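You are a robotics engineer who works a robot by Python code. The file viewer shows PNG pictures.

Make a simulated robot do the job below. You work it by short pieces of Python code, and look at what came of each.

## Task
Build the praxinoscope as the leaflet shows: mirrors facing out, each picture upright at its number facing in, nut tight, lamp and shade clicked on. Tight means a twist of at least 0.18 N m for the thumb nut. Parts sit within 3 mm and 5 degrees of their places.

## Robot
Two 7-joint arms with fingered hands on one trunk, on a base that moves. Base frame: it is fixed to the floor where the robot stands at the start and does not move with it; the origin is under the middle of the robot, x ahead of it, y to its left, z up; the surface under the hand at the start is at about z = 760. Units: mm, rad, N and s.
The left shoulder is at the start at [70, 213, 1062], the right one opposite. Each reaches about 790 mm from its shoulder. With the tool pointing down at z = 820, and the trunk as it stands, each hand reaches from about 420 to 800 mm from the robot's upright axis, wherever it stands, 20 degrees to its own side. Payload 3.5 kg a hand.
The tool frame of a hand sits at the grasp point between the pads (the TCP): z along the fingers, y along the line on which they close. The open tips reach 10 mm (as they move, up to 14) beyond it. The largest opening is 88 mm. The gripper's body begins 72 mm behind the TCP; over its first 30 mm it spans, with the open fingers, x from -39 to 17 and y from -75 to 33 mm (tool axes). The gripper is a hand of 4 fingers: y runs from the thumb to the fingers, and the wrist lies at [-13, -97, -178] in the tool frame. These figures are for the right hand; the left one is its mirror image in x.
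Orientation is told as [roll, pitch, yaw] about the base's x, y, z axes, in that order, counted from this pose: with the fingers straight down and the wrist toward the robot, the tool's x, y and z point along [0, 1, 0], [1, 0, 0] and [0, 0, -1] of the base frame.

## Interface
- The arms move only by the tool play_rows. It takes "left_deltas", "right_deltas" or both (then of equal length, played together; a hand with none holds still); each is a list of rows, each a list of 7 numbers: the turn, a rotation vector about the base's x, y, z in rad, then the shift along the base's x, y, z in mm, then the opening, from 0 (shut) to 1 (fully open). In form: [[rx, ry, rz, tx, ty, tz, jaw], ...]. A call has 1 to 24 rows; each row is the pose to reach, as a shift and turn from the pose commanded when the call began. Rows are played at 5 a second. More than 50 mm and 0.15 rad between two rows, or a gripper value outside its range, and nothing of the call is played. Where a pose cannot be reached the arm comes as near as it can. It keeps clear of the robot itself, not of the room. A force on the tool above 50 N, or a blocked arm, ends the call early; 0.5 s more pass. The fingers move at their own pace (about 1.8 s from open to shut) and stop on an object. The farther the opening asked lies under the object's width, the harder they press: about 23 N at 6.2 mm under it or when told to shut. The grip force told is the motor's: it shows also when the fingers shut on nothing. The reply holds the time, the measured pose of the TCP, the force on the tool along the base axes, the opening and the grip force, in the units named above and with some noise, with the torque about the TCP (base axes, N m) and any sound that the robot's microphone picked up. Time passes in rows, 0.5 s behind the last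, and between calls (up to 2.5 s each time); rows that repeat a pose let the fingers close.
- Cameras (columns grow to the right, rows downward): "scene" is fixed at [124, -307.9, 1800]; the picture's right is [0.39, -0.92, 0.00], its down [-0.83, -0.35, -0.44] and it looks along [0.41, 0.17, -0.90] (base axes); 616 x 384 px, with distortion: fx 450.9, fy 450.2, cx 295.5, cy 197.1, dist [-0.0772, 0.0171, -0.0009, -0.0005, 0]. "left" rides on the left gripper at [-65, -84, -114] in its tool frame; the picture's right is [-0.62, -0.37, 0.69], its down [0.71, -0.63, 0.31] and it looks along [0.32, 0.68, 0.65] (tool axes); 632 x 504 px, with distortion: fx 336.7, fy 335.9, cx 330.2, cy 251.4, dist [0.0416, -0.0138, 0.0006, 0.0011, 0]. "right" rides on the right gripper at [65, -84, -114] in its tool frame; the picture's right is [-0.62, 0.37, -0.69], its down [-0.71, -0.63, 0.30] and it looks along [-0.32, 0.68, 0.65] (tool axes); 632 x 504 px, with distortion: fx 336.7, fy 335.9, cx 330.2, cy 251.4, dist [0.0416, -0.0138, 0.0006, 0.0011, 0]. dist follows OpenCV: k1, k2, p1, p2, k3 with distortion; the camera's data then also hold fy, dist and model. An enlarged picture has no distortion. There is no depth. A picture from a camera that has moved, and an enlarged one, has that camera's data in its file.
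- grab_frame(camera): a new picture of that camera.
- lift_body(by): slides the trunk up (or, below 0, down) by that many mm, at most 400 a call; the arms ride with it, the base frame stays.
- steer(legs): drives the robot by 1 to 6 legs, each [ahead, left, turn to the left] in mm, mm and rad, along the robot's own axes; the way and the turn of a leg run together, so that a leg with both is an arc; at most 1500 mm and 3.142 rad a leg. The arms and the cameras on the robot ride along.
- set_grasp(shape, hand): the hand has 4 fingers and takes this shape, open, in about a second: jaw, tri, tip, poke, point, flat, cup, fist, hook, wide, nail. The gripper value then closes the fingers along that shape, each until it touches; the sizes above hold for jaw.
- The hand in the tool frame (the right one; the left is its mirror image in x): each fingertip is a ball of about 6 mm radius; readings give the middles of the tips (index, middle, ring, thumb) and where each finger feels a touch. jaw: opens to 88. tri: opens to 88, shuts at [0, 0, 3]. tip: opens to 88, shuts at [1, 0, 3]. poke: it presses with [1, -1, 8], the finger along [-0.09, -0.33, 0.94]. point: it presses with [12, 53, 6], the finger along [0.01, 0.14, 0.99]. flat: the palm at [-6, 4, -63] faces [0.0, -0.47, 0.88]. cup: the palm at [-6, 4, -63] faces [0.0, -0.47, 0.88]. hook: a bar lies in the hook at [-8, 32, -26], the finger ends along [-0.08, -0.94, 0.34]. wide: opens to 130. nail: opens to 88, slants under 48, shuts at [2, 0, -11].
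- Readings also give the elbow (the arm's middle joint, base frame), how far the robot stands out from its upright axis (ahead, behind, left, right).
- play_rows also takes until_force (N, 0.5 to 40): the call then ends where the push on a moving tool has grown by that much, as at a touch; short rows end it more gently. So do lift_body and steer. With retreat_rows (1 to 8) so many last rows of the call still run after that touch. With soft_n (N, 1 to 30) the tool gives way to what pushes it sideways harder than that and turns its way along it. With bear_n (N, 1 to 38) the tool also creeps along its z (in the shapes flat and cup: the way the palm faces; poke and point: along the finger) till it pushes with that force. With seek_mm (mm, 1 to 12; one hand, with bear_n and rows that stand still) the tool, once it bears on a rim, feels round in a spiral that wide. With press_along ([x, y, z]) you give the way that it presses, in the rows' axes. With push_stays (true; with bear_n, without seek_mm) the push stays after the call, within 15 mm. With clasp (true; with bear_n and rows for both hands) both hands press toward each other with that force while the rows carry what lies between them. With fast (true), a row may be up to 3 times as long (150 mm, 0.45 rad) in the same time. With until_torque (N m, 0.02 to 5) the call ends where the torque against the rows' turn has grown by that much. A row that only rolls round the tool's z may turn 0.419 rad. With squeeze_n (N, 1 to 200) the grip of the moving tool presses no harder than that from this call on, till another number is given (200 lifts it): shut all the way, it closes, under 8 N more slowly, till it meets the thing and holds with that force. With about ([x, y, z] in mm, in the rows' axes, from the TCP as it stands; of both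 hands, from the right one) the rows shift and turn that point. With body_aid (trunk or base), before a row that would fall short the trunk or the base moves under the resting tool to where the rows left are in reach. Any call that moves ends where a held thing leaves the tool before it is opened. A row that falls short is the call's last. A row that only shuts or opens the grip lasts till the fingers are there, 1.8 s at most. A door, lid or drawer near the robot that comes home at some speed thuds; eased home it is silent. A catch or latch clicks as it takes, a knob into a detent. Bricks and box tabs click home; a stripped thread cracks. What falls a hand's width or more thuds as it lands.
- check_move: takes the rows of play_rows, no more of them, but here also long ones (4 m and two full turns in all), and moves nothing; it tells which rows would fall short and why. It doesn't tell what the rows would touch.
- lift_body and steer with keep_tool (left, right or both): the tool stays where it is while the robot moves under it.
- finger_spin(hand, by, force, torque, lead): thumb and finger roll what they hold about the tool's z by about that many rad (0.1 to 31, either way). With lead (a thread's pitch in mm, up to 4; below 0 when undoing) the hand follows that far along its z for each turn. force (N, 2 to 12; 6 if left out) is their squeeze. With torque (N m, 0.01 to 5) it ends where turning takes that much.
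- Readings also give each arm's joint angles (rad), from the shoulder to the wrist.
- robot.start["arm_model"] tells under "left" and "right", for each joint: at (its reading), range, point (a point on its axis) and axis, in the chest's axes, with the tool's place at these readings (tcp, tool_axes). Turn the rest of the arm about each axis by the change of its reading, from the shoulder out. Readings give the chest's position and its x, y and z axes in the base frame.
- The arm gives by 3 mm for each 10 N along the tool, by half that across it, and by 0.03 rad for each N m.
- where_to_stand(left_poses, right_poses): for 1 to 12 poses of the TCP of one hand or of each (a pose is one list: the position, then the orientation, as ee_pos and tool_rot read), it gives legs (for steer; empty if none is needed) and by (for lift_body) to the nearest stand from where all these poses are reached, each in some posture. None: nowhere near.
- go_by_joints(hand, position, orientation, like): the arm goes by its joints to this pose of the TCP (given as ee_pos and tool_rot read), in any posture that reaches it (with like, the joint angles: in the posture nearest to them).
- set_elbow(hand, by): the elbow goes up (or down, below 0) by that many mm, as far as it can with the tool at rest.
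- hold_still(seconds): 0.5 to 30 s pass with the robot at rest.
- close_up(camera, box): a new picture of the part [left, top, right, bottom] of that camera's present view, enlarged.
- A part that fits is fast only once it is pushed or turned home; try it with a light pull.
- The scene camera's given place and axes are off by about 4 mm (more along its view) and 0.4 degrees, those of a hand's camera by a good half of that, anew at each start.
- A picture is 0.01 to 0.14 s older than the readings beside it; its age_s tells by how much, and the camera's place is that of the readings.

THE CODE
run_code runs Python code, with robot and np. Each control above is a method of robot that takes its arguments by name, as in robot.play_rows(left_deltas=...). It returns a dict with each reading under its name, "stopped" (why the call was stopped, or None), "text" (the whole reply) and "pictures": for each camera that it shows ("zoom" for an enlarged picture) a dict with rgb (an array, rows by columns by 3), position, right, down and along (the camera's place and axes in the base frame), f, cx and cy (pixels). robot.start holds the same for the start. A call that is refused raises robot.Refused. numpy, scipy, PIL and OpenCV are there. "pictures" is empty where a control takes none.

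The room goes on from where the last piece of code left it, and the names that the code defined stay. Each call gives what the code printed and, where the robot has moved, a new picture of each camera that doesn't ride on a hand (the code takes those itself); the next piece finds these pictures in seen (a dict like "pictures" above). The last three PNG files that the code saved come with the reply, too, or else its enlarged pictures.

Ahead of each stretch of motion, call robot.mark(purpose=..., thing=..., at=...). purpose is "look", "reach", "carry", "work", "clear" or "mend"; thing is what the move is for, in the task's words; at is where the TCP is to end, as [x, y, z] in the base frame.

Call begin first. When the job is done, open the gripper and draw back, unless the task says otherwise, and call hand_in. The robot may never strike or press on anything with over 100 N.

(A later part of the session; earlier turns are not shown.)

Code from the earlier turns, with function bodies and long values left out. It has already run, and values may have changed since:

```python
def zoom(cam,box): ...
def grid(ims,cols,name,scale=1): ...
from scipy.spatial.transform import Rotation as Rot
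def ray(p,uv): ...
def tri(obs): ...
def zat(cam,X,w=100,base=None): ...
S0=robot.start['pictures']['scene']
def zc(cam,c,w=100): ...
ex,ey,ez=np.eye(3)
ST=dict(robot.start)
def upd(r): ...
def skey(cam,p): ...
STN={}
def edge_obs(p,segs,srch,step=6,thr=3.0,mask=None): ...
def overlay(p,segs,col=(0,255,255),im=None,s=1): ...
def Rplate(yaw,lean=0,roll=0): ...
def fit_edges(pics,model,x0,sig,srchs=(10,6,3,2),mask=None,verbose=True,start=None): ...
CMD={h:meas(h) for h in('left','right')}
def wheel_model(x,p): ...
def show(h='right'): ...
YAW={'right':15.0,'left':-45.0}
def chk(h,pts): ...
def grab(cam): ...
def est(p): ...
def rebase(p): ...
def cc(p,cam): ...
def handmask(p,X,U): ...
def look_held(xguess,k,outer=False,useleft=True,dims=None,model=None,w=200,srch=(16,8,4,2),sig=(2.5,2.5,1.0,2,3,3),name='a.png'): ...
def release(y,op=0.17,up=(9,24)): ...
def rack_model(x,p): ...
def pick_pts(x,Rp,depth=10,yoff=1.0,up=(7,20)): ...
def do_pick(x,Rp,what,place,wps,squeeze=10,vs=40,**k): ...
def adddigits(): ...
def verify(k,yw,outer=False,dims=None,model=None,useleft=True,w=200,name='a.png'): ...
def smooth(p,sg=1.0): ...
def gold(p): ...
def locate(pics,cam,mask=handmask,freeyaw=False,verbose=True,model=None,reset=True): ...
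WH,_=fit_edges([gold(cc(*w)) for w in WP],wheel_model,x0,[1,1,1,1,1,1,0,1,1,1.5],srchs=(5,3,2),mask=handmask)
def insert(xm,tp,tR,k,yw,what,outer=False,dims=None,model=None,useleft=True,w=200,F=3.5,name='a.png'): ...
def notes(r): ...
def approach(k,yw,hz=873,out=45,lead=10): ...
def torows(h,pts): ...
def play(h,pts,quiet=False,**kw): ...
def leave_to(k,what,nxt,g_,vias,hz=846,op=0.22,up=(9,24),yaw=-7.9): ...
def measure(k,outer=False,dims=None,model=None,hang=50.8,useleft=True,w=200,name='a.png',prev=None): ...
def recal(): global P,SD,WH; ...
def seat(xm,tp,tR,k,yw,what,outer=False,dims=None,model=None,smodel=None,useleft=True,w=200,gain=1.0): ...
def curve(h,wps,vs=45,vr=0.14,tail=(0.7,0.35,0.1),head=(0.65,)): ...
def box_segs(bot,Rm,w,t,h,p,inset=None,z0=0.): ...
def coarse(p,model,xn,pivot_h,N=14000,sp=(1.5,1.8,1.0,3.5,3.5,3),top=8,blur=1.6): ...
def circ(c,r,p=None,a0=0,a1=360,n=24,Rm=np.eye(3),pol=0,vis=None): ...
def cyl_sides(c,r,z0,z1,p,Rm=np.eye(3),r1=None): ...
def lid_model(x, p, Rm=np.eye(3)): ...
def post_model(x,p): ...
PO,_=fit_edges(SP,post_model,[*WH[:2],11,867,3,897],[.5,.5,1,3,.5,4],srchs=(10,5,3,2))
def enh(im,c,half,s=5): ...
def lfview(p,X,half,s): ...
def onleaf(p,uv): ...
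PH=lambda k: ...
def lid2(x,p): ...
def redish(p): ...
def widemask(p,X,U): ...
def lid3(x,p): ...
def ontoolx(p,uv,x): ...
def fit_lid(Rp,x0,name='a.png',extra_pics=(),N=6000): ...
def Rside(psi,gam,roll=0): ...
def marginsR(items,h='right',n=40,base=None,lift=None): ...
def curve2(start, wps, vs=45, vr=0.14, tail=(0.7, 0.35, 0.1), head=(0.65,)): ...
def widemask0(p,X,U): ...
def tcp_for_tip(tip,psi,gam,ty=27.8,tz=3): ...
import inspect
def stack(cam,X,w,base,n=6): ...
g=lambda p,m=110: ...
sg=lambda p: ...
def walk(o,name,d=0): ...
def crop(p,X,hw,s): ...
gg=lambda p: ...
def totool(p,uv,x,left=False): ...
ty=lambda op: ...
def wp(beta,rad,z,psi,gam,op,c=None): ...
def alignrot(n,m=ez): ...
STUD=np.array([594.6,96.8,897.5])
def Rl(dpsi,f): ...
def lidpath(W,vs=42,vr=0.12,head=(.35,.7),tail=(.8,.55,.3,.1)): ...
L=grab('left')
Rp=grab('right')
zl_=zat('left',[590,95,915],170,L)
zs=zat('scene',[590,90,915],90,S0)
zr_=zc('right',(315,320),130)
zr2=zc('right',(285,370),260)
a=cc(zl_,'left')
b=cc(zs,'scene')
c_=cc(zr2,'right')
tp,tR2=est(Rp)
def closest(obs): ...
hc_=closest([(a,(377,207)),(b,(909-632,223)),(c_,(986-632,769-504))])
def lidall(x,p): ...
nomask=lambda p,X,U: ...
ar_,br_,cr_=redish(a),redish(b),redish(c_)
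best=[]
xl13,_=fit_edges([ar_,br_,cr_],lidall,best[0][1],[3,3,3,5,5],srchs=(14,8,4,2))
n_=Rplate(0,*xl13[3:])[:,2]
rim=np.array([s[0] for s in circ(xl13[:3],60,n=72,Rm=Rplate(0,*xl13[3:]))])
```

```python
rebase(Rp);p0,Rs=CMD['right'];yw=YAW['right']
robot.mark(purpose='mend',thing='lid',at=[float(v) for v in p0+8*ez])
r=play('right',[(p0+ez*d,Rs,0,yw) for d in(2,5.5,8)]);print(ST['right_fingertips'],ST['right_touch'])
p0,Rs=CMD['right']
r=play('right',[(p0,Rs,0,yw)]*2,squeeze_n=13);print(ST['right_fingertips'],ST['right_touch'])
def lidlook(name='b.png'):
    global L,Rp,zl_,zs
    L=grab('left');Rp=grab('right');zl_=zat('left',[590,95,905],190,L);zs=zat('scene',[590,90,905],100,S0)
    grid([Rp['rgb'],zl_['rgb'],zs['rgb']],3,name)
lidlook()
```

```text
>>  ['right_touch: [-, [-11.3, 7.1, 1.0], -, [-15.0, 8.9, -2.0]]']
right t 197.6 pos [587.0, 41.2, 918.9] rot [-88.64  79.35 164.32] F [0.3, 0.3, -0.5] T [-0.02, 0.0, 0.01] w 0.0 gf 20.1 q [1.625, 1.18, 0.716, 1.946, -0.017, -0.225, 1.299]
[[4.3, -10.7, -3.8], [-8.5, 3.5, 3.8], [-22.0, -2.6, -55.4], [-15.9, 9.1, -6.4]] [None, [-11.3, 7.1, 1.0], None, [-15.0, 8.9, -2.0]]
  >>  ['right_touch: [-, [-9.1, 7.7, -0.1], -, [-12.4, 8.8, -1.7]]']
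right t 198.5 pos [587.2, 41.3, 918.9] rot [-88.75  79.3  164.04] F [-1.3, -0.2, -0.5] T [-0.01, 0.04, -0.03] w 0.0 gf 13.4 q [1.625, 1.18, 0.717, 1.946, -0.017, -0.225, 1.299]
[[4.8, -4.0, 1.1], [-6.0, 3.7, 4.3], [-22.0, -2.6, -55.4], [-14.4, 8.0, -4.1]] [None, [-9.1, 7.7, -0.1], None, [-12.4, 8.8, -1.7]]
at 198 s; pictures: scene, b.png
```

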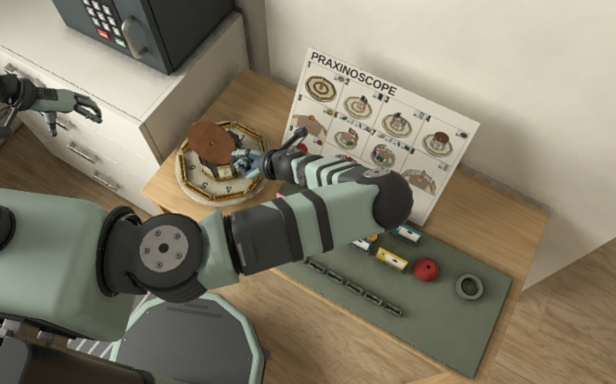

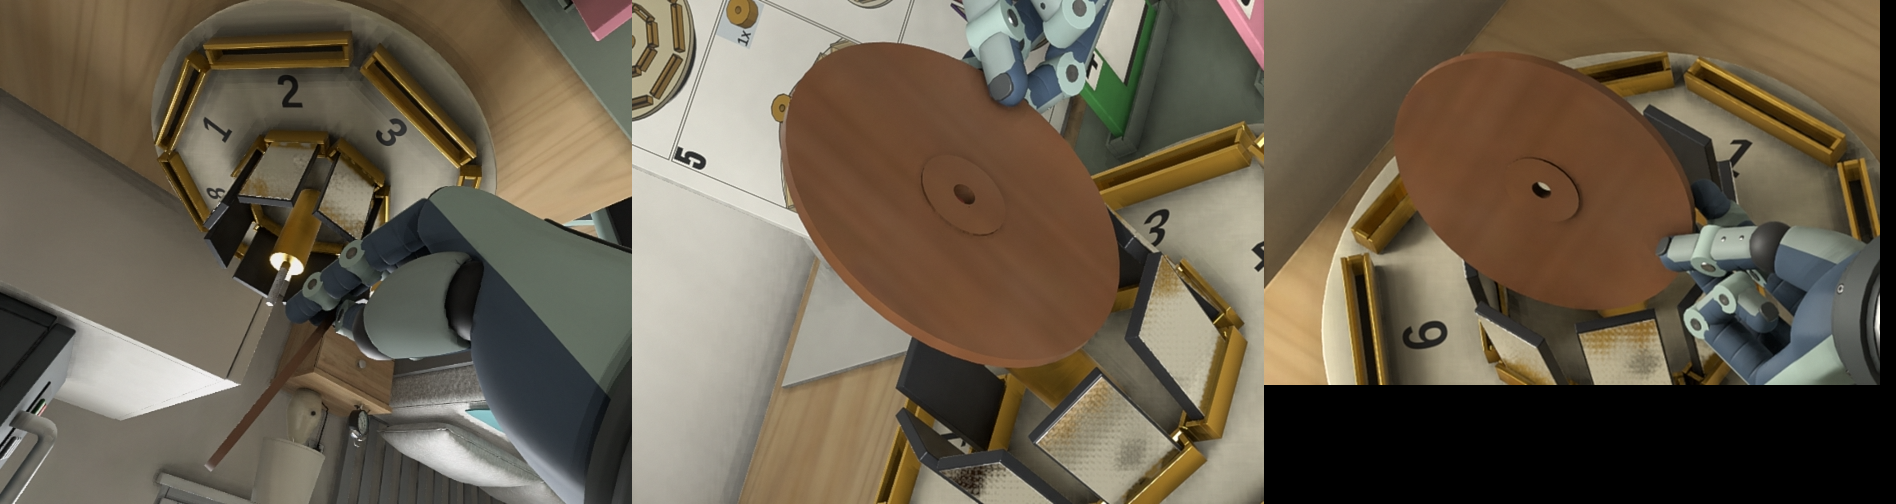

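```python
def Rn(n):
    return Rot.from_rotvec(alignrot(ez,np.array(n)/np.linalg.norm(n))).as_matrix()
def lidN(x,p,n0):
    Rm=Rn(n0)@Rot.from_euler('yx',x[3:5],degrees=True).as_matrix();z=Rm[:,2];c=x[:3];v=p['position']-c;up=v@z>2
    sg=circ(c+z*4,60,p,n=48,Rm=Rm,vis='far' if up else 'near')+circ(c,60,p,n=48,Rm=Rm,vis='near' if up else 'far')
    ok=up and v@z/np.linalg.norm(v)>.2
    return sg+[s if ok else None for s in circ(c+z*5,3.85,p,n=12,Rm=Rm,pol=1)]
def fitlidN(c0,n0,span=12,name='a.png',dc=((0,0,0),)):
    global L,Rp
    L=grab('left');Rp=grab('right')
    P_=[cc(zat('left',c0,180,L),'left'),cc(zat('scene',c0,95,S0),'scene'),cc(zat('right',c0,400,Rp),'right')];Pr=[redish(p) for p in P_]
    m=lambda x,p:lidN(x,p,n0);best=[]
    for d in dc:
      for t1 in np.linspace(-span,span,5):
        for t2 in np.linspace(-span,span,5):
            x=np.r_[c0+d,t1,t2];best.append((sum(q[4] for p in Pr for q in edge_obs(p,m(x,p),12,step=12)),x))
    best.sort(key=lambda t:-t[0]);res=[]
    for _,x0 in best[:3]:
        x,_=fit_edges(Pr,m,x0,[5,5,5,8,8],srchs=(24,14,8,4,2),verbose=False);res.append((sum(q[4] for p in Pr for q in edge_obs(p,m(x,p),1.5)),x))
    sc,x=max(res,key=lambda t:t[0]);n=(Rn(n0)@Rot.from_euler('yx',x[3:5],degrees=True).as_matrix())[:,2]
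    grid([overlay(p,m(x,p)) for p in P_],3,name);tp,tR=est(Rp)
    print('score',round(sc),'centre',x[:3],'n',np.round(n,3),'tilt',round(np.degrees(np.arccos(n[2])),1),'in hand',tR.T@(x[:3]-tp),np.round(tR.T@n,3))
    return x[:3],n,tp,tR
a=cc(zl_,'left');b=cc(zs,'scene');h_=closest([(a,(964-632,194)),(b,(1541-1264,189))]);n0=np.array([-.9,-.28,.33])
cL,nL,tp,tR=fitlidN(h_-5*n0,n0)
for f in ST['right_fingertips']:
    d=tp+tR@np.array(f)-cL;print(f,'h',round(d@nL,1),'r',round(np.linalg.norm(d-nL*(d@nL)),1))
vL=tR.T@(cL-tp);rc=alignrot(nL);items=[]
for dp in(-45,-30,-15,0,15,30,45):
    R_=Rl(dp,1);items.append((np.r_[STUD[:2],900]-R_@vL,R_))
mg,q=marginsR(items)
for dp,it,m_,q_ in zip((-45,-30,-15,0,15,30,45),items,mg,q): print(dp,round(m_,2),np.round(q_,2),'tcp',np.round(it[0]),'wrist',np.round(it[0]+it[1]@[-13,-97,-178]),'cam',np.round(it[0]+it[1]@[65,-84,-114]))
```

```text
score 110 centre [571.14  97.48 923.46] n [-0.92 -0.15  0.36] tilt 68.9 in hand [-31.     0.28  47.33] [-0.89 -0.2  -0.41]
[4.8, -4.0, 1.1] h -11.8 r 57.4
[-6.0, 3.7, 4.3] h -5.0 r 49.6
[-22.0, -2.6, -55.4] h 35.2 r 97.0
[-14.4, 8.0, -4.1] h 5.1 r 54.4
-45 0.47 [ 0.82  1.25  1.63  1.96  0.18 -0.3   2.53] tcp [560.  53. 892.] wrist [ 517. -116.  997.] cam [ 538. -101.  898.]
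-30 0.7 [ 0.8   1.14  1.86  1.72  0.59 -0.6   2.3 ] tcp [572.  45. 892.] wrist [ 575. -129.  997.] cam [ 592. -109.  898.]
-15 0.84 [ 1.26  0.98  1.33  1.44  0.63 -0.94  2.15] tcp [586.  41. 892.] wrist [ 634. -126.  997.] cam [ 645. -103.  898.]
0 0.71 [ 1.46  0.7   0.93  1.12  0.6  -1.3   1.99] tcp [601.  41. 892.] wrist [ 690. -108.  997.] cam [695. -83. 898.]
15 0.36 [ 1.45  0.47  0.62  0.81  0.03 -1.64  2.29] tcp [615.  45. 892.] wrist [740. -76. 997.] cam [738. -51. 898.]
30 0.0 [ 1.26  0.25  0.6   0.26 -0.19 -1.99  2.37] tcp [628.  52. 892.] wrist [780. -33. 997.] cam [771.  -9. 898.]
45 0.0 [ 1.32  0.11  0.3   0.21  0.1  -1.99  1.9 ] tcp [638.  62. 892.] wrist [807.  19. 997.] cam [793.  41. 898.]
at 198 s; pictures: a.png
```

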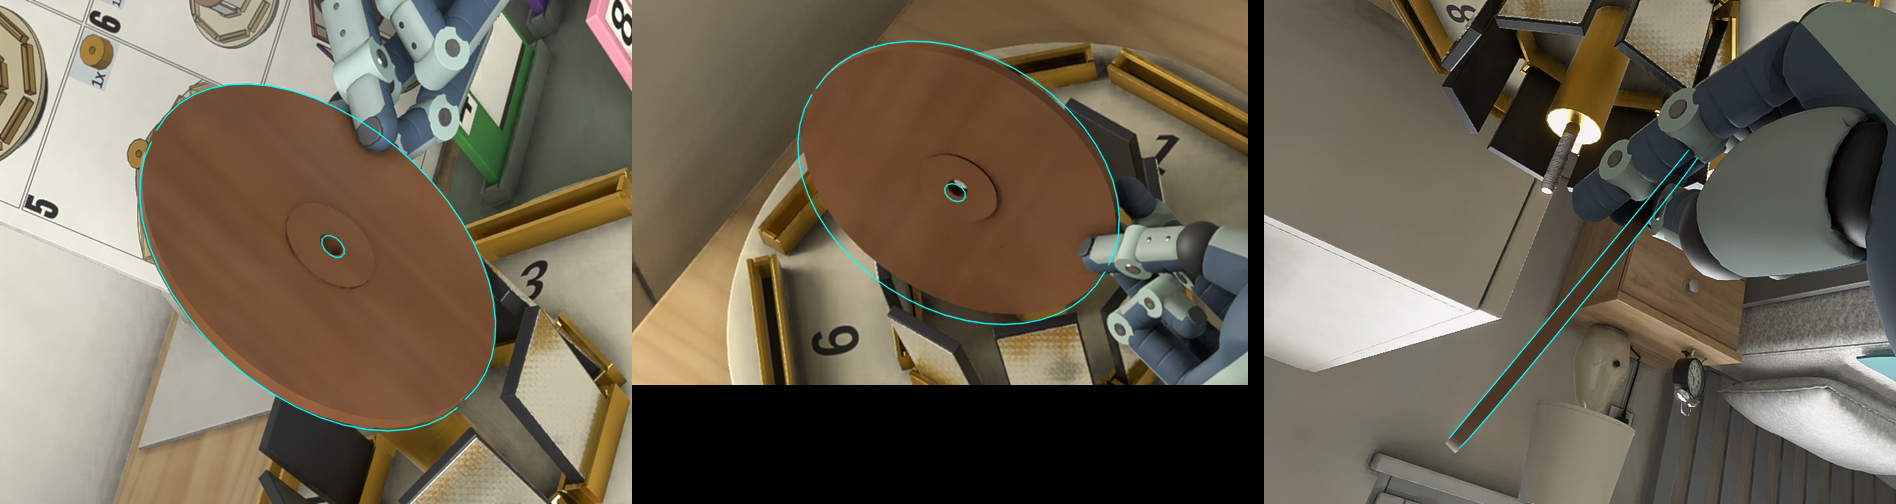

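```python
print(h_)
n0=np.array([-.95,-.17,.27]);cL,nL,tp,tR=fitlidN(h_-5*n0,n0,span=5)
print(grab('scene')['age_s'] if 'age_s' in grab('scene') else '')
r=robot.grab_frame(camera='right');print(r.get('time_s'),r.get('right_fingertips'))
```

```text
[567.8   96.25 925.88]
score 115 centre [571.2   97.62 923.79] n [-0.92 -0.15  0.36] tilt 68.8 in hand [-31.05  -0.06  47.49] [-0.89 -0.2  -0.41]
0.104
None None
at 198 s; pictures: a.png
```

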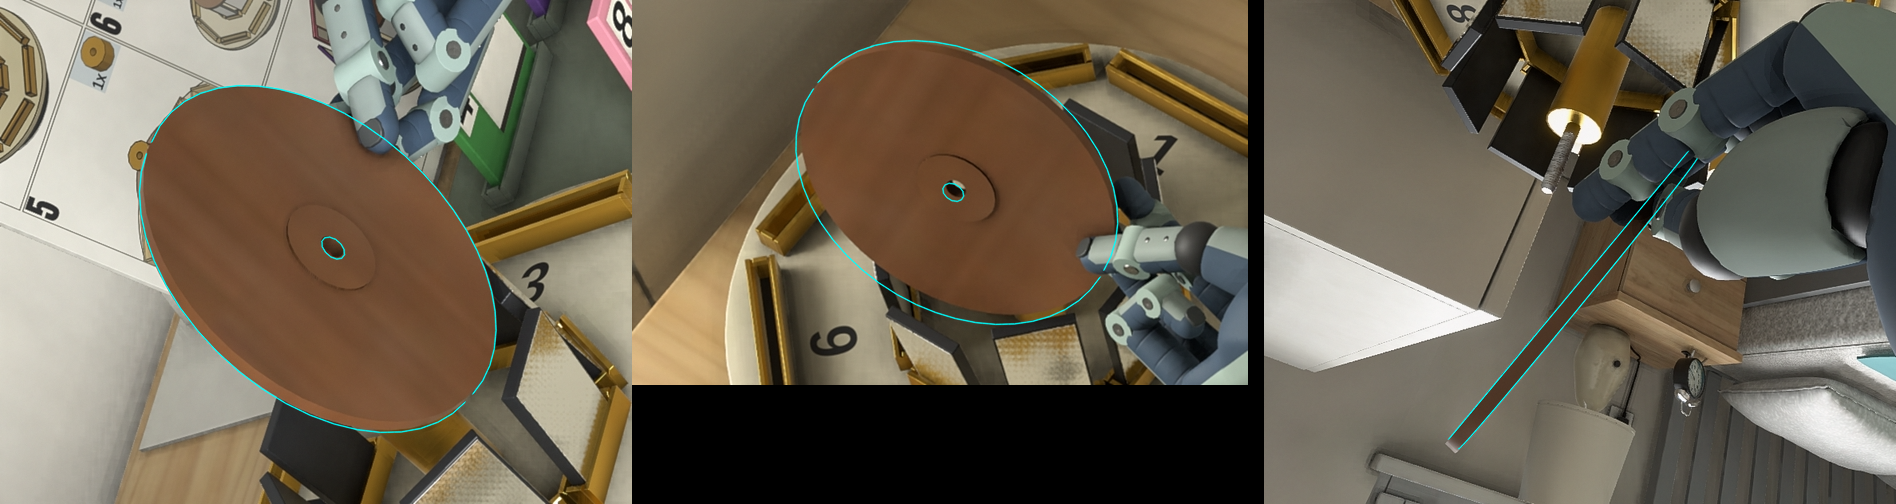

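```python
r=upd(robot.hold_still(seconds=0.7));show('right');print(ST['right_fingertips'],ST['right_touch'])
lidlook()
print([ (p['age_s']) for p in (L,Rp,zs)])
```

```text
right t 199.2 pos [587.1, 41.3, 918.9] rot [-88.75  79.3  164.04] F [-0.7, 0.7, 0.7] T [-0.04, 0.05, 0.0] w 0.0 gf 13.8 q [1.625, 1.18, 0.717, 1.946, -0.017, -0.225, 1.299]
[[5.0, -5.6, -0.1], [-7.1, 5.0, 3.5], [-21.1, -3.8, -54.9], [-15.0, 7.7, -5.1]] [None, [-9.2, 8.5, -0.8], None, [-13.1, 8.1, -2.0]]
[0.017, 0.041, 0.072]
at 199 s; pictures: scene, b.png
```

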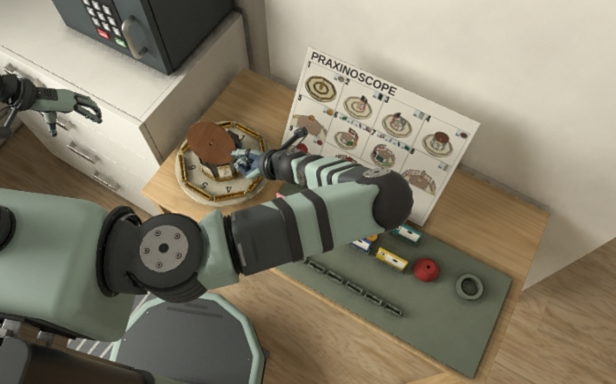

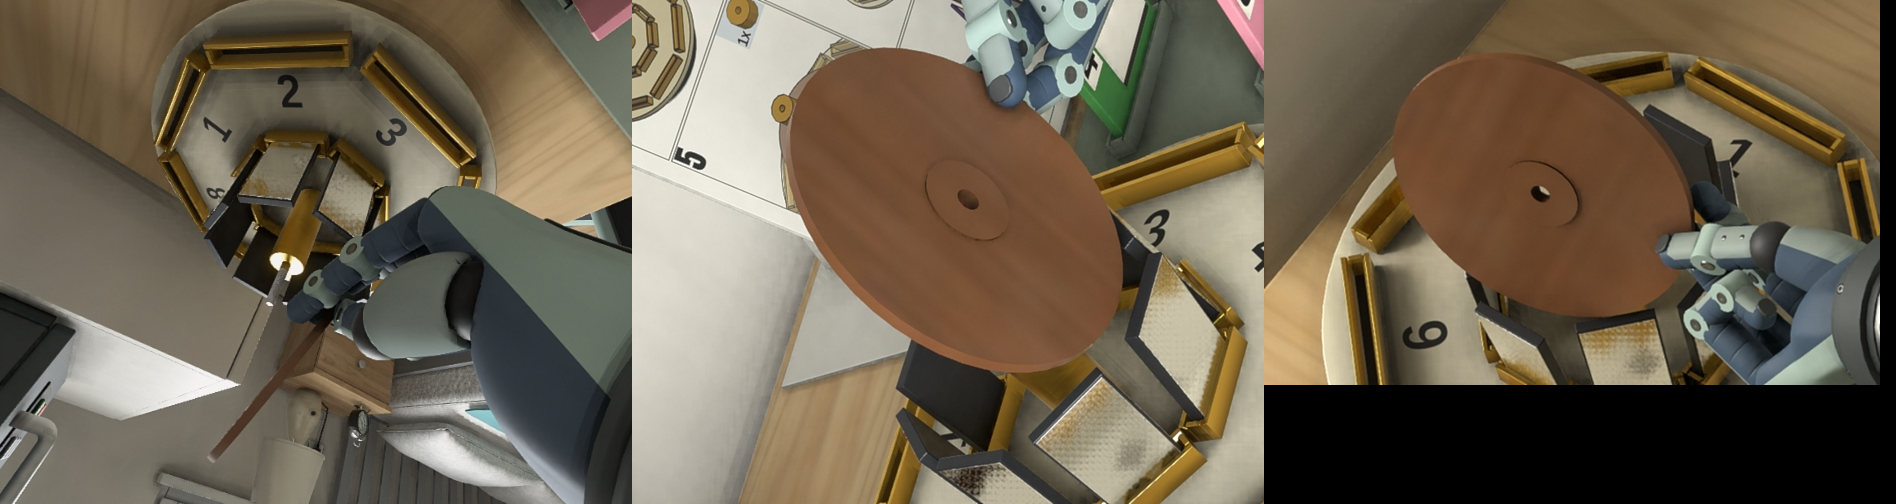

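```python
a=cc(zl_,'left');b=cc(zs,'scene');h_=closest([(a,(968-632,199)),(b,(1540-1264,193))]);n0=np.array([-.91,-.18,.38])
cL,nL,tp,tR=fitlidN(h_-5*n0,n0,span=5)
rebase(Rp);tp,tR=CMD['right']
# at 20 N the lid sat a little less steep: use the mean of both states
nt=tR.T@nL*0.4+0.6*np.array([-.83,-.28,-.48]);nt/=np.linalg.norm(nt);vL=0.4*tR.T@(cL-tp)+0.6*np.array([-34.9,-1.5,45.2])
rc=alignrot(tR@nt)
W=[(tp+tR@vL,0,0),((*STUD[:2],908),-15,1)]
N=9;pts=[]
for f in (0.05,0.15,0.27,0.39,0.51,0.63,0.75,0.86,0.94,0.985,1):
    R_=Rl(-15*f,f);c_=W[0][0]+(np.array(W[1][0])-W[0][0])*np.array([f,f,f**2]);pts.append((c_-R_@vL,R_,0.,YAW['right']))
print(chk('right',pts),np.round(pts[-1][0]),max(np.linalg.norm(Rot.from_matrix(pts[i+1][1]@pts[i][1].T).as_rotvec()) for i in range(len(pts)-1)))
robot.mark(purpose='mend',thing='lid',at=[float(v) for v in pts[-1][0]])
r=play('right',pts,squeeze_n=20);print(ST['right_fingertips'],ST['right_touch'])
lidlook()
cL,nL,tp,tR=fitlidN(np.r_[STUD[:2],908],ez,span=8,dc=[(0,0,0),(5,0,0),(-5,0,0)])
```

```text
score 117 centre [571.65  97.52 921.33] n [-0.92 -0.14  0.36] tilt 68.8 in hand [-29.99   2.26  47.47] [-0.89 -0.2  -0.41]
every row is in reach [589.  41. 901.] 0.14206149784178956
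  >>  ['right_touch: [-, [-8.2, 10.6, -3.6], -, [-11.8, 11.1, -4.0]]']
right t 201.8 pos [588.9, 40.1, 900.9] rot [-62.28  14.15 172.35] F [0.0, 0.8, -0.2] T [-0.02, -0.03, 0.01] w 0.0 gf 20.2 q [1.564, 0.949, 0.888, 1.534, 0.302, -0.942, 2.344]
[[4.3, -10.1, -1.4], [-6.4, 3.2, 2.2], [-20.7, -3.3, -54.8], [-14.9, 10.5, -5.1]] [None, [-8.2, 10.6, -3.6], None, [-11.8, 11.1, -4.0]]
score 145 centre [597.74  94.94 903.19] n [-0.15  0.12  0.98] tilt 10.8 in hand [-27.72  -3.92  47.66] [-0.92 -0.08 -0.38]
at 202 s; pictures: scene, b.png, a.png
```

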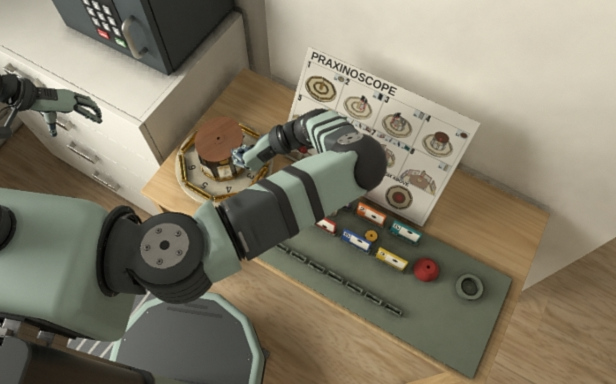

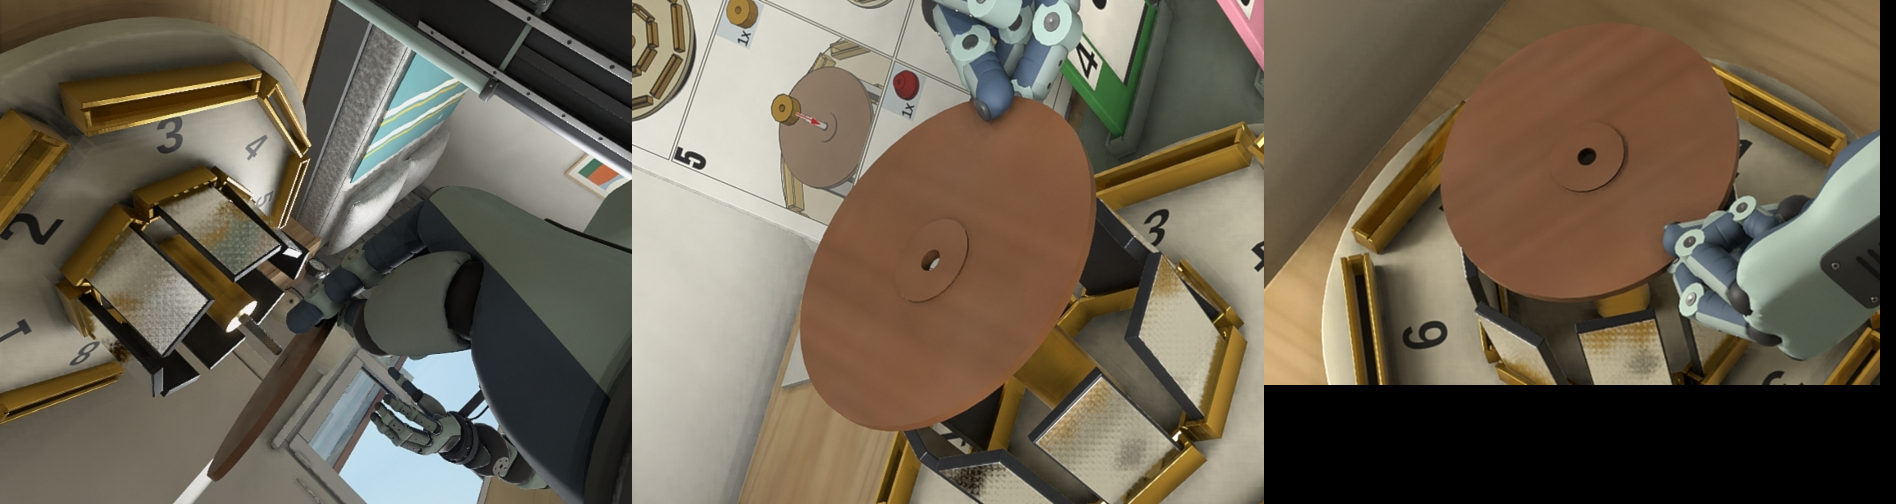

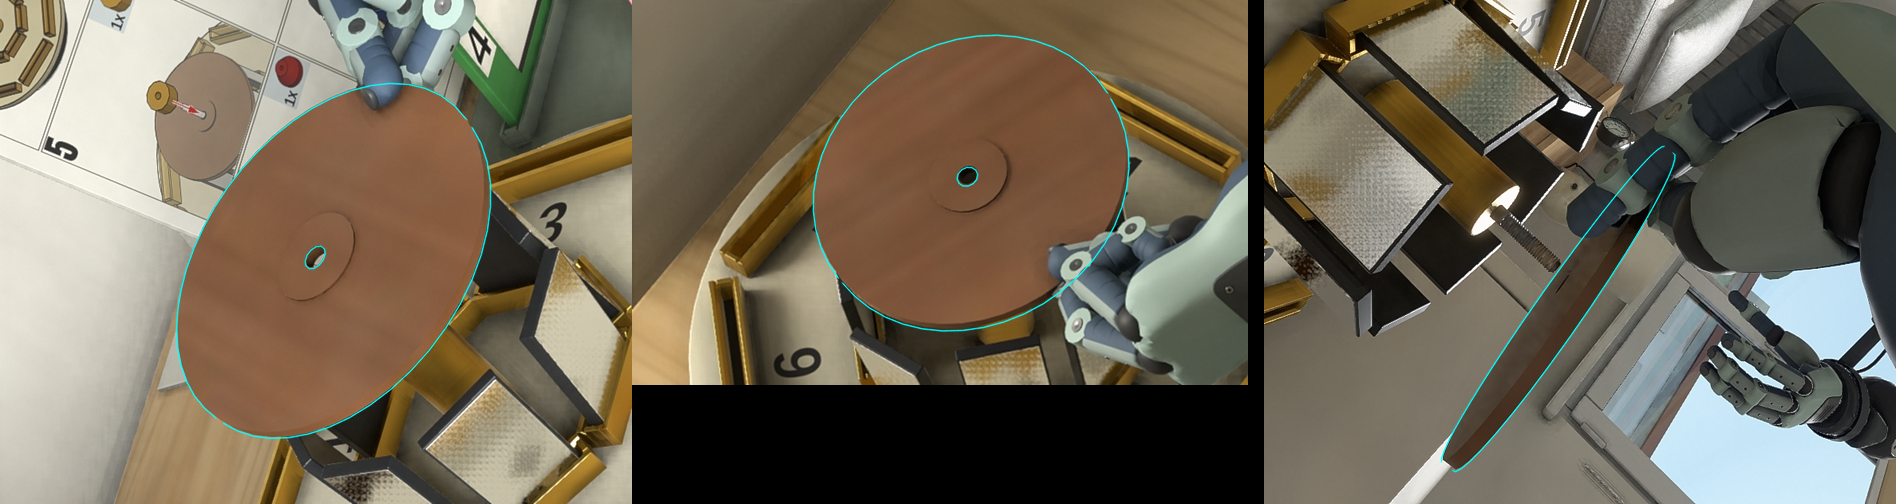

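```python
print(skey('left',L) in STN, STN.get(skey('left',L)), skey('scene',S0) in STN, PO)
def studfix(Rp,name=None):
    # shift of the right camera's station so that post and stud fall where they are known
    key=skey('right',Rp);STN[key]=np.zeros(6)
    z=zat('right',np.r_[STUD[:2],880],130,Rp);p=cc(z,'right')
    def m(x,p):
        c=np.r_[STUD[:2],0]+x
        return cyl_sides(c,11.85,850,866,p)+circ(c+ez*867.7,11.85,p,n=16,vis='far')+cyl_sides(c,3,870,894,p)
    x,_=fit_edges([p],m,np.zeros(3),[2,2,2],srchs=(16,8,4,2),mask=handmask)
    return x,p,m
xs_,pz,mz=studfix(Rp)
zh_=cc(zat('right',cL,60,Rp),'right');zhl=cc(zat('left',cL+5*nL,40,L),'left');zhs=cc(zat('scene',cL+5*nL,40,S0),'scene')
hole=lambda p:circ(cL,3.85,p,Rm=Rn(nL))+circ(cL+5*nL,3.85,p,Rm=Rn(nL))
st=lambda p,x=0:circ(STUD+x,3,p)
gq=lambda p:dict(p,rgb=(np.clip(p['rgb']/200.,0,1)**0.6*255).astype(np.uint8))
grid([overlay(gq(pz),mz(xs_,pz)),overlay(gq(zh_),hole(zh_)[:24]+st(zh_,xs_)),overlay(gq(zhl),hole(zhl)+st(zhl)),overlay(gq(zhs),hole(zhs)+st(zhs))],2,'a.png')
```

```text
False None False [594.61  96.86  11.85 867.7    3.   897.63]
fit [ 0.02 -1.12 -0.31] sd [0.14 0.46 0.12] n 69 med 0.06
at 202 s; pictures: a.png
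```

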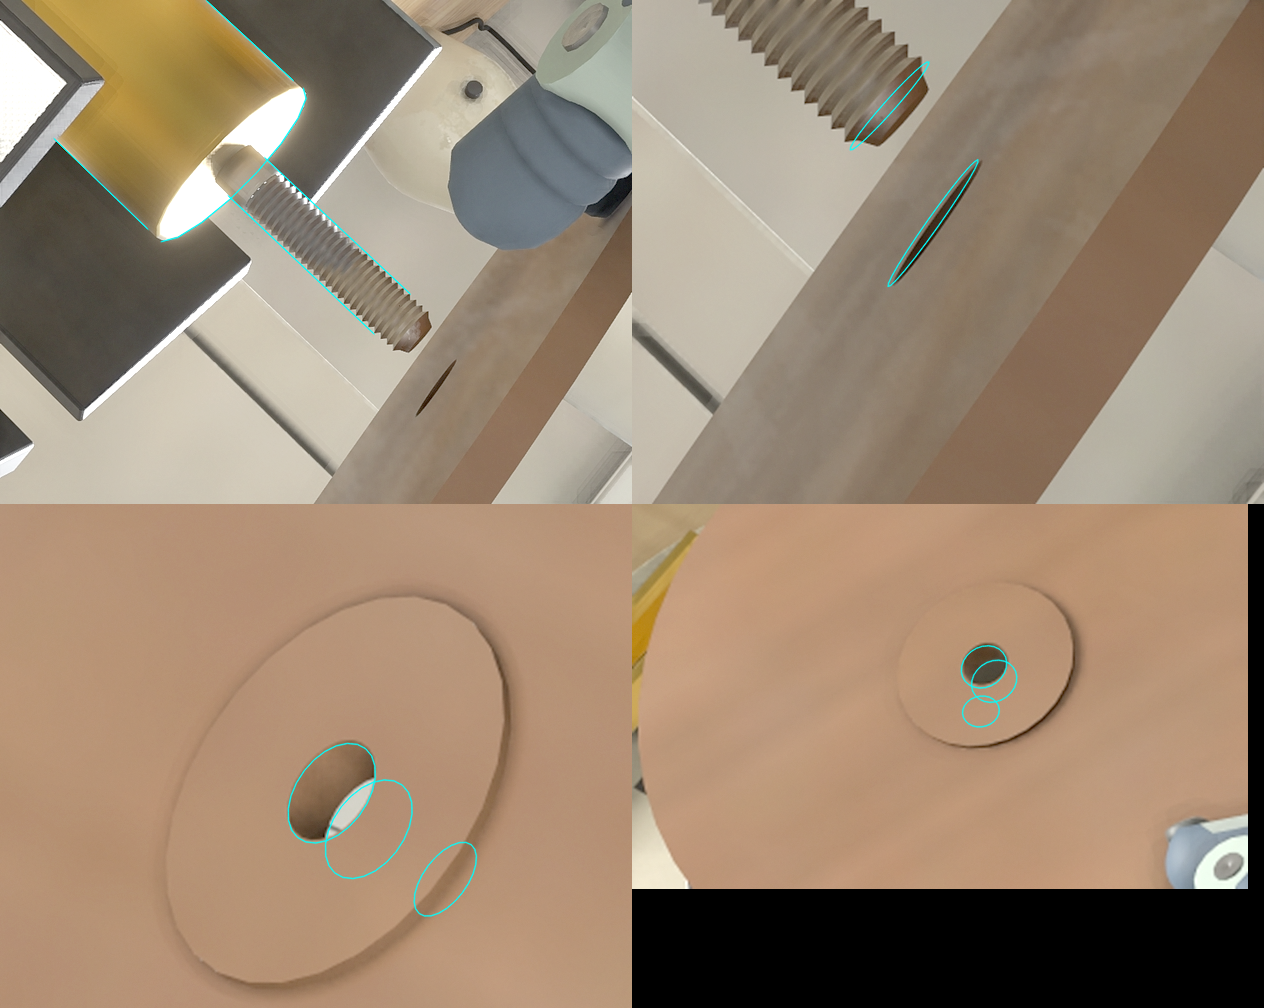

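```python
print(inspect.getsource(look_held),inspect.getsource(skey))
zw=zoom('left',[325,45,515,245]);xw=locate([zw],'left',mask=nomask,freeyaw=True)
zw2=zat('scene',WH[:3],120,S0);xw2=locate([zw2],'scene',mask=nomask,freeyaw=True)
cL,nL,tp,tR=fitlidN(cL,nL,span=2)
grid([overlay(cc(zw,'left'),wheel_model(WH,cc(zw,'left'))),overlay(cc(zw2,'scene'),wheel_model(WH,cc(zw2,'scene')))],2,'b.png')
```

```text
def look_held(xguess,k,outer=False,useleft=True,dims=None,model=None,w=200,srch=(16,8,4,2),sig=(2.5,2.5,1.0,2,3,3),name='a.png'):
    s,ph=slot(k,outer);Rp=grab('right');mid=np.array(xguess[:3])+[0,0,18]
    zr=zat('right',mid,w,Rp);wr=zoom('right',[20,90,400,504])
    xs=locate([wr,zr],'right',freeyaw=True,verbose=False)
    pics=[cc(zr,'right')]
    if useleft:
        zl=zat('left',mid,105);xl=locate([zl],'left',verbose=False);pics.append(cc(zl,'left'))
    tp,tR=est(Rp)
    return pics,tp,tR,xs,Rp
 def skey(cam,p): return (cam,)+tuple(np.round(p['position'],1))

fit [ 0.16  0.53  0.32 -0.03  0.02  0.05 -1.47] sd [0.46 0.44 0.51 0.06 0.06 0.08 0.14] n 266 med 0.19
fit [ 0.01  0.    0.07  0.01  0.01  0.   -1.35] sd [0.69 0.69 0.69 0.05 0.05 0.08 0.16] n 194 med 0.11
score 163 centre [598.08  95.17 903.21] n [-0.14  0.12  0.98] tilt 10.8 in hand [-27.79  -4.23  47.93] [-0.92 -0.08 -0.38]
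at 202 s; pictures: a.png, b.png
```

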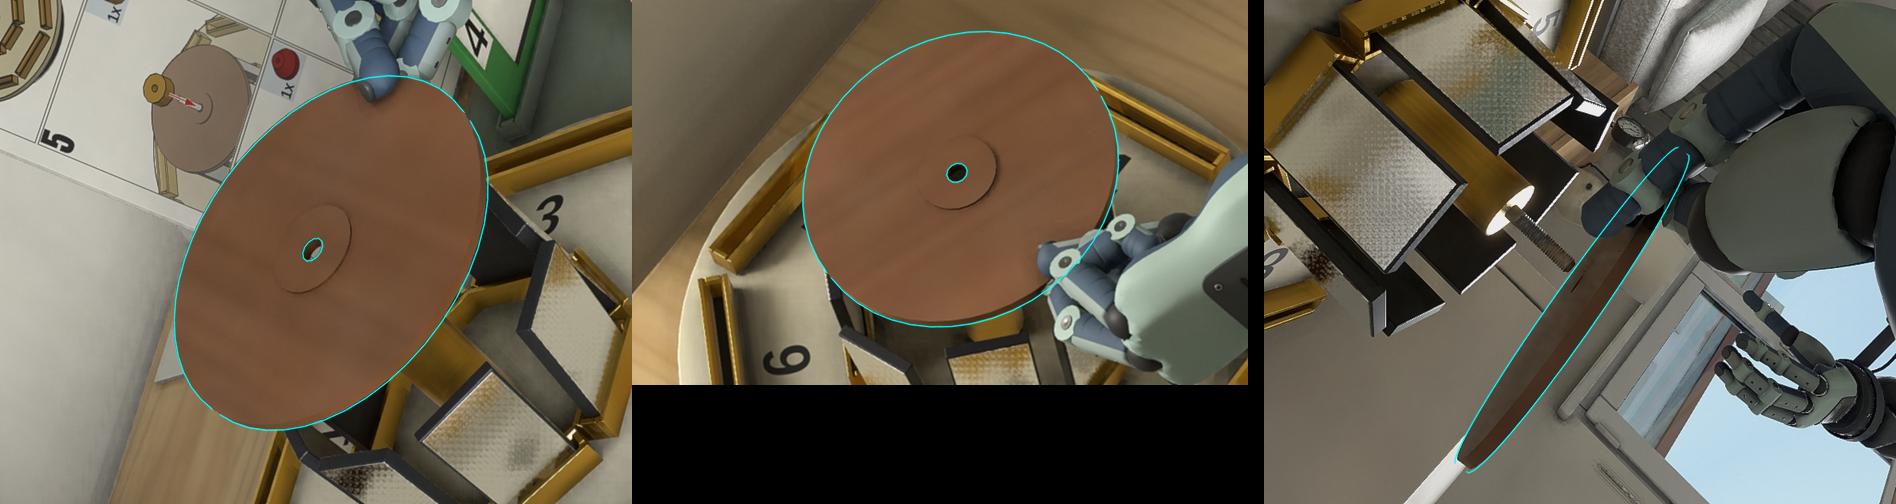

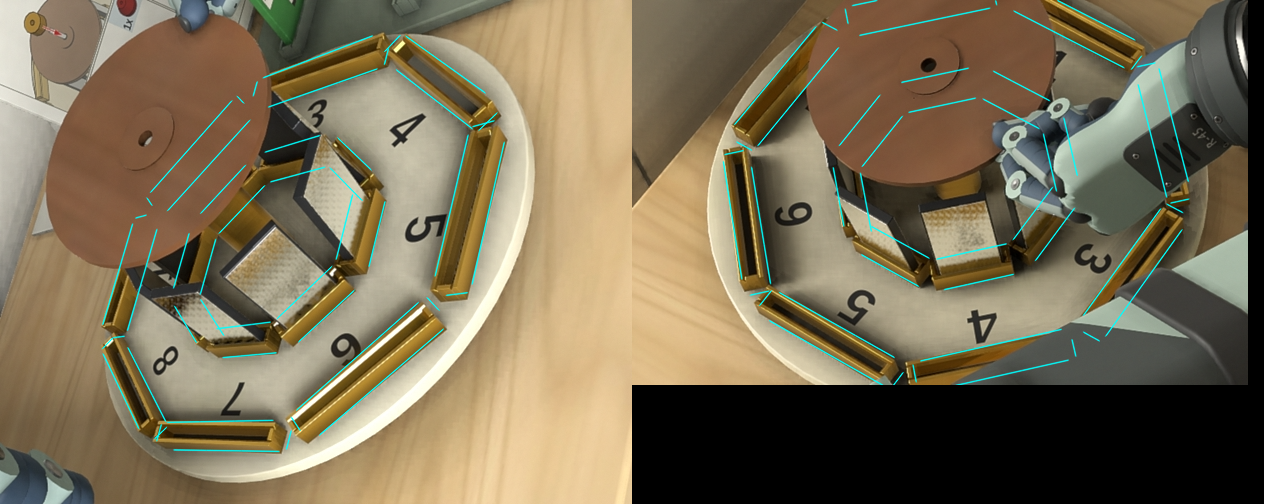

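```python
WH[3]-=1.4
rebase(Rp);tp,tR=CMD['right'];vL=tR.T@(cL-tp);rc=alignrot(nL)
tgt=np.r_[STUD[:2],900.6];pts=[]
for f in(.35,.8,1):
    R_=Rl(0,f);pts.append((cL+(tgt-cL)*f-R_@vL,R_,0.,YAW['right']))
robot.mark(purpose='carry',thing='lid',at=[float(v) for v in pts[-1][0]])
r=play('right',pts);print(ST['right_fingertips'],ST['right_touch'])
cL,nL,tp,tR=fitlidN(tgt,ez,span=4,dc=[(0,0,0),(2,0,0),(-2,0,0)])
def holeview():
    xs_,pz,mz=studfix(Rp)
    zh_=cc(zat('right',cL,60,Rp),'right');zhl=cc(zat('left',cL+5*nL,40,L),'left');zhs=cc(zat('scene',cL+5*nL,40,S0),'scene')
    grid([overlay(gq(zh_),hole(zh_)[:24]+st(zh_,xs_)),overlay(gq(zhl),hole(zhl)+st(zhl)),overlay(gq(zhs),hole(zhs)+st(zhs))],3,'b.png')
holeview();print(skey('left',L) in STN)
```

```text
>>  ['right_touch: [-, [-7.5, 11.5, -3.3], -, [-12.7, 11.2, -4.3]]']
right t 202.8 pos [584.4, 42.1, 892.0] rot [-67.9    4.98 171.49] F [0.2, -0.1, -0.2] T [0.0, -0.01, 0.01] w 0.0 gf 19.5 q [1.396, 0.915, 0.981, 1.375, 0.211, -1.152, 2.412]
[[4.3, -10.1, -1.4], [-6.4, 3.2, 2.2], [-20.7, -3.3, -54.8], [-14.9, 10.5, -5.1]] [None, [-7.5, 11.5, -3.3], None, [-12.7, 11.2, -4.3]]
score 143 centre [595.27  96.26 900.34] n [-0.    0.01  1.  ] tilt 0.6 in hand [-27.82  -4.15  48.56] [-0.93 -0.08 -0.37]
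fit [ 0.1  -0.9  -0.29] sd [0.36 1.23 0.11] n 51 med 0.08
False
at 203 s; pictures: scene, a.png, b.png
```

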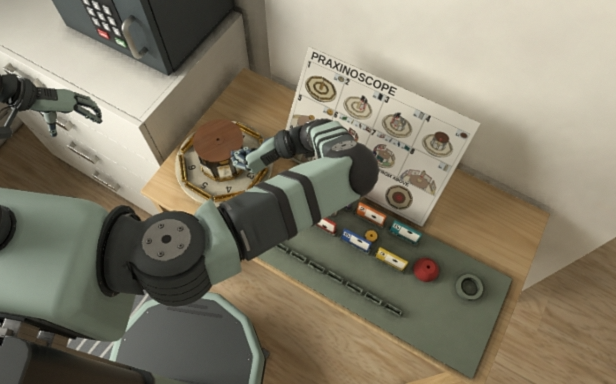

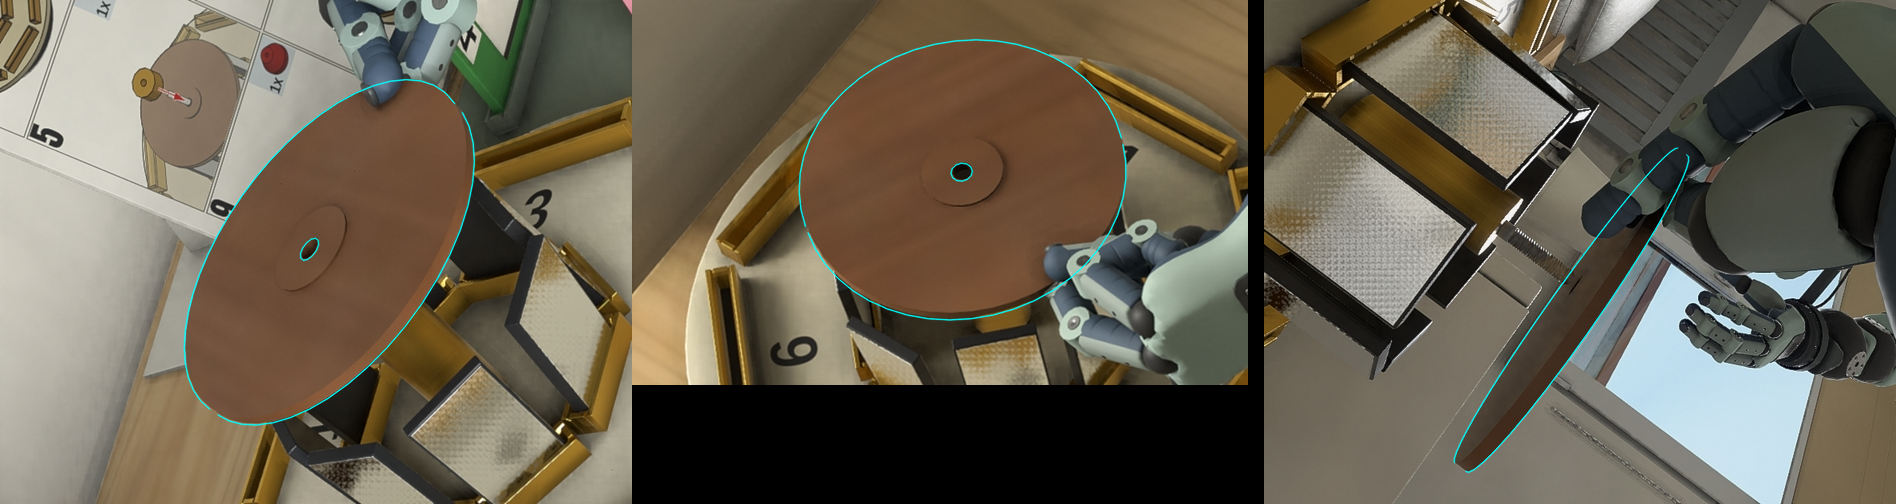

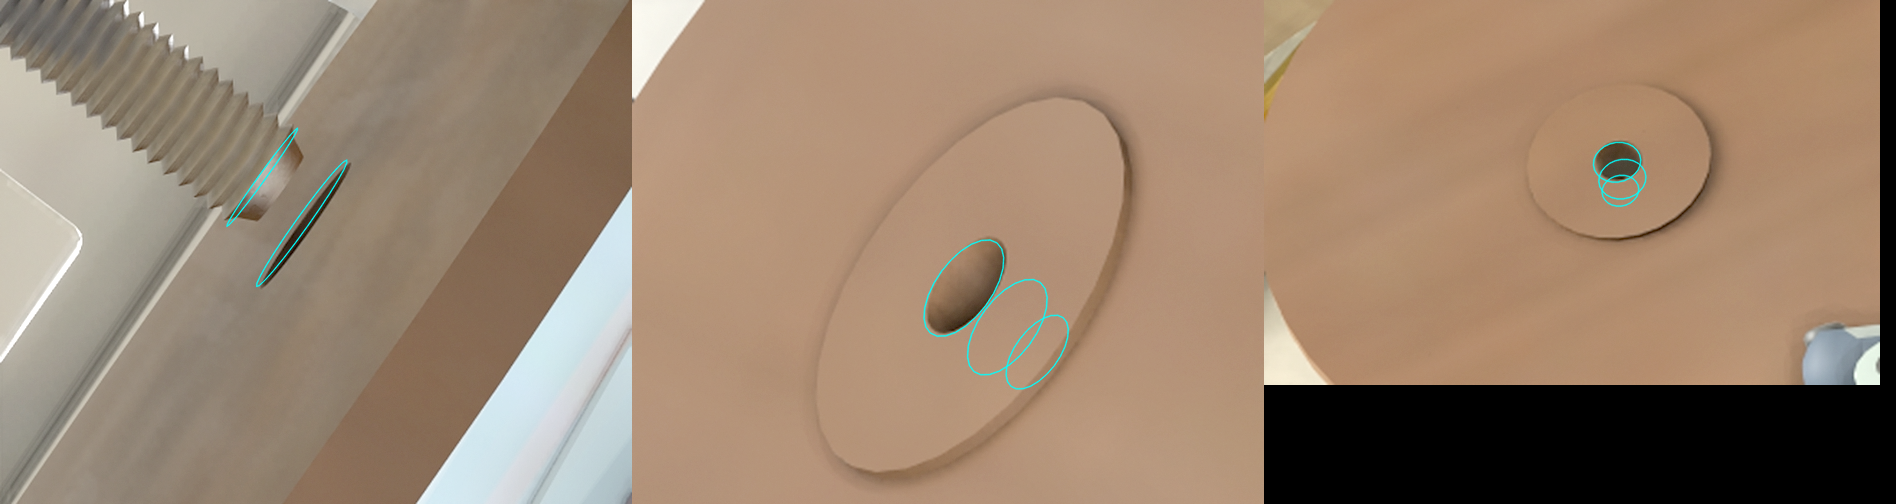

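```python
p0,Rs=CMD['right'];d_=np.array([-.7,.35,0])
pts=[(p0+d_*f-ez*z,Rs,0.,YAW['right']) for f,z in[(1,.6),(1,3),(1,7),(1,11),(1,14)]]
robot.mark(purpose='carry',thing='lid',at=[float(v) for v in pts[-1][0]])
r=play('right',pts,until_force=2.5);print(ST['right_fingertips'],ST['right_touch'])
cL,nL,tp,tR=fitlidN(np.r_[STUD[:2],886.5],ez,span=5,dc=[(0,0,0),(0,0,5),(0,0,10)])
```

```text
>>  ['right_touch: [-, [-8.5, 11.2, -3.6], -, [-12.1, 10.8, -4.6]]']
right t 204.2 pos [584.2, 41.9, 880.2] rot [-67.9    5.04 171.37] F [0.1, 0.1, -0.8] T [0.0, 0.02, -0.01] w 0.0 gf 19.9 q [1.356, 0.892, 0.986, 1.337, 0.192, -1.157, 2.403]
[[4.3, -10.1, -1.4], [-6.4, 3.2, 2.2], [-20.7, -3.3, -54.8], [-14.9, 10.5, -5.1]] [None, [-8.5, 11.2, -3.6], None, [-12.1, 10.8, -4.6]]
score 178 centre [594.28  96.98 887.63] n [-0.    0.01  1.  ] tilt 0.7 in hand [-28.15  -3.95  49.21] [-0.93 -0.08 -0.37]
at 204 s; pictures: scene, a.png
```

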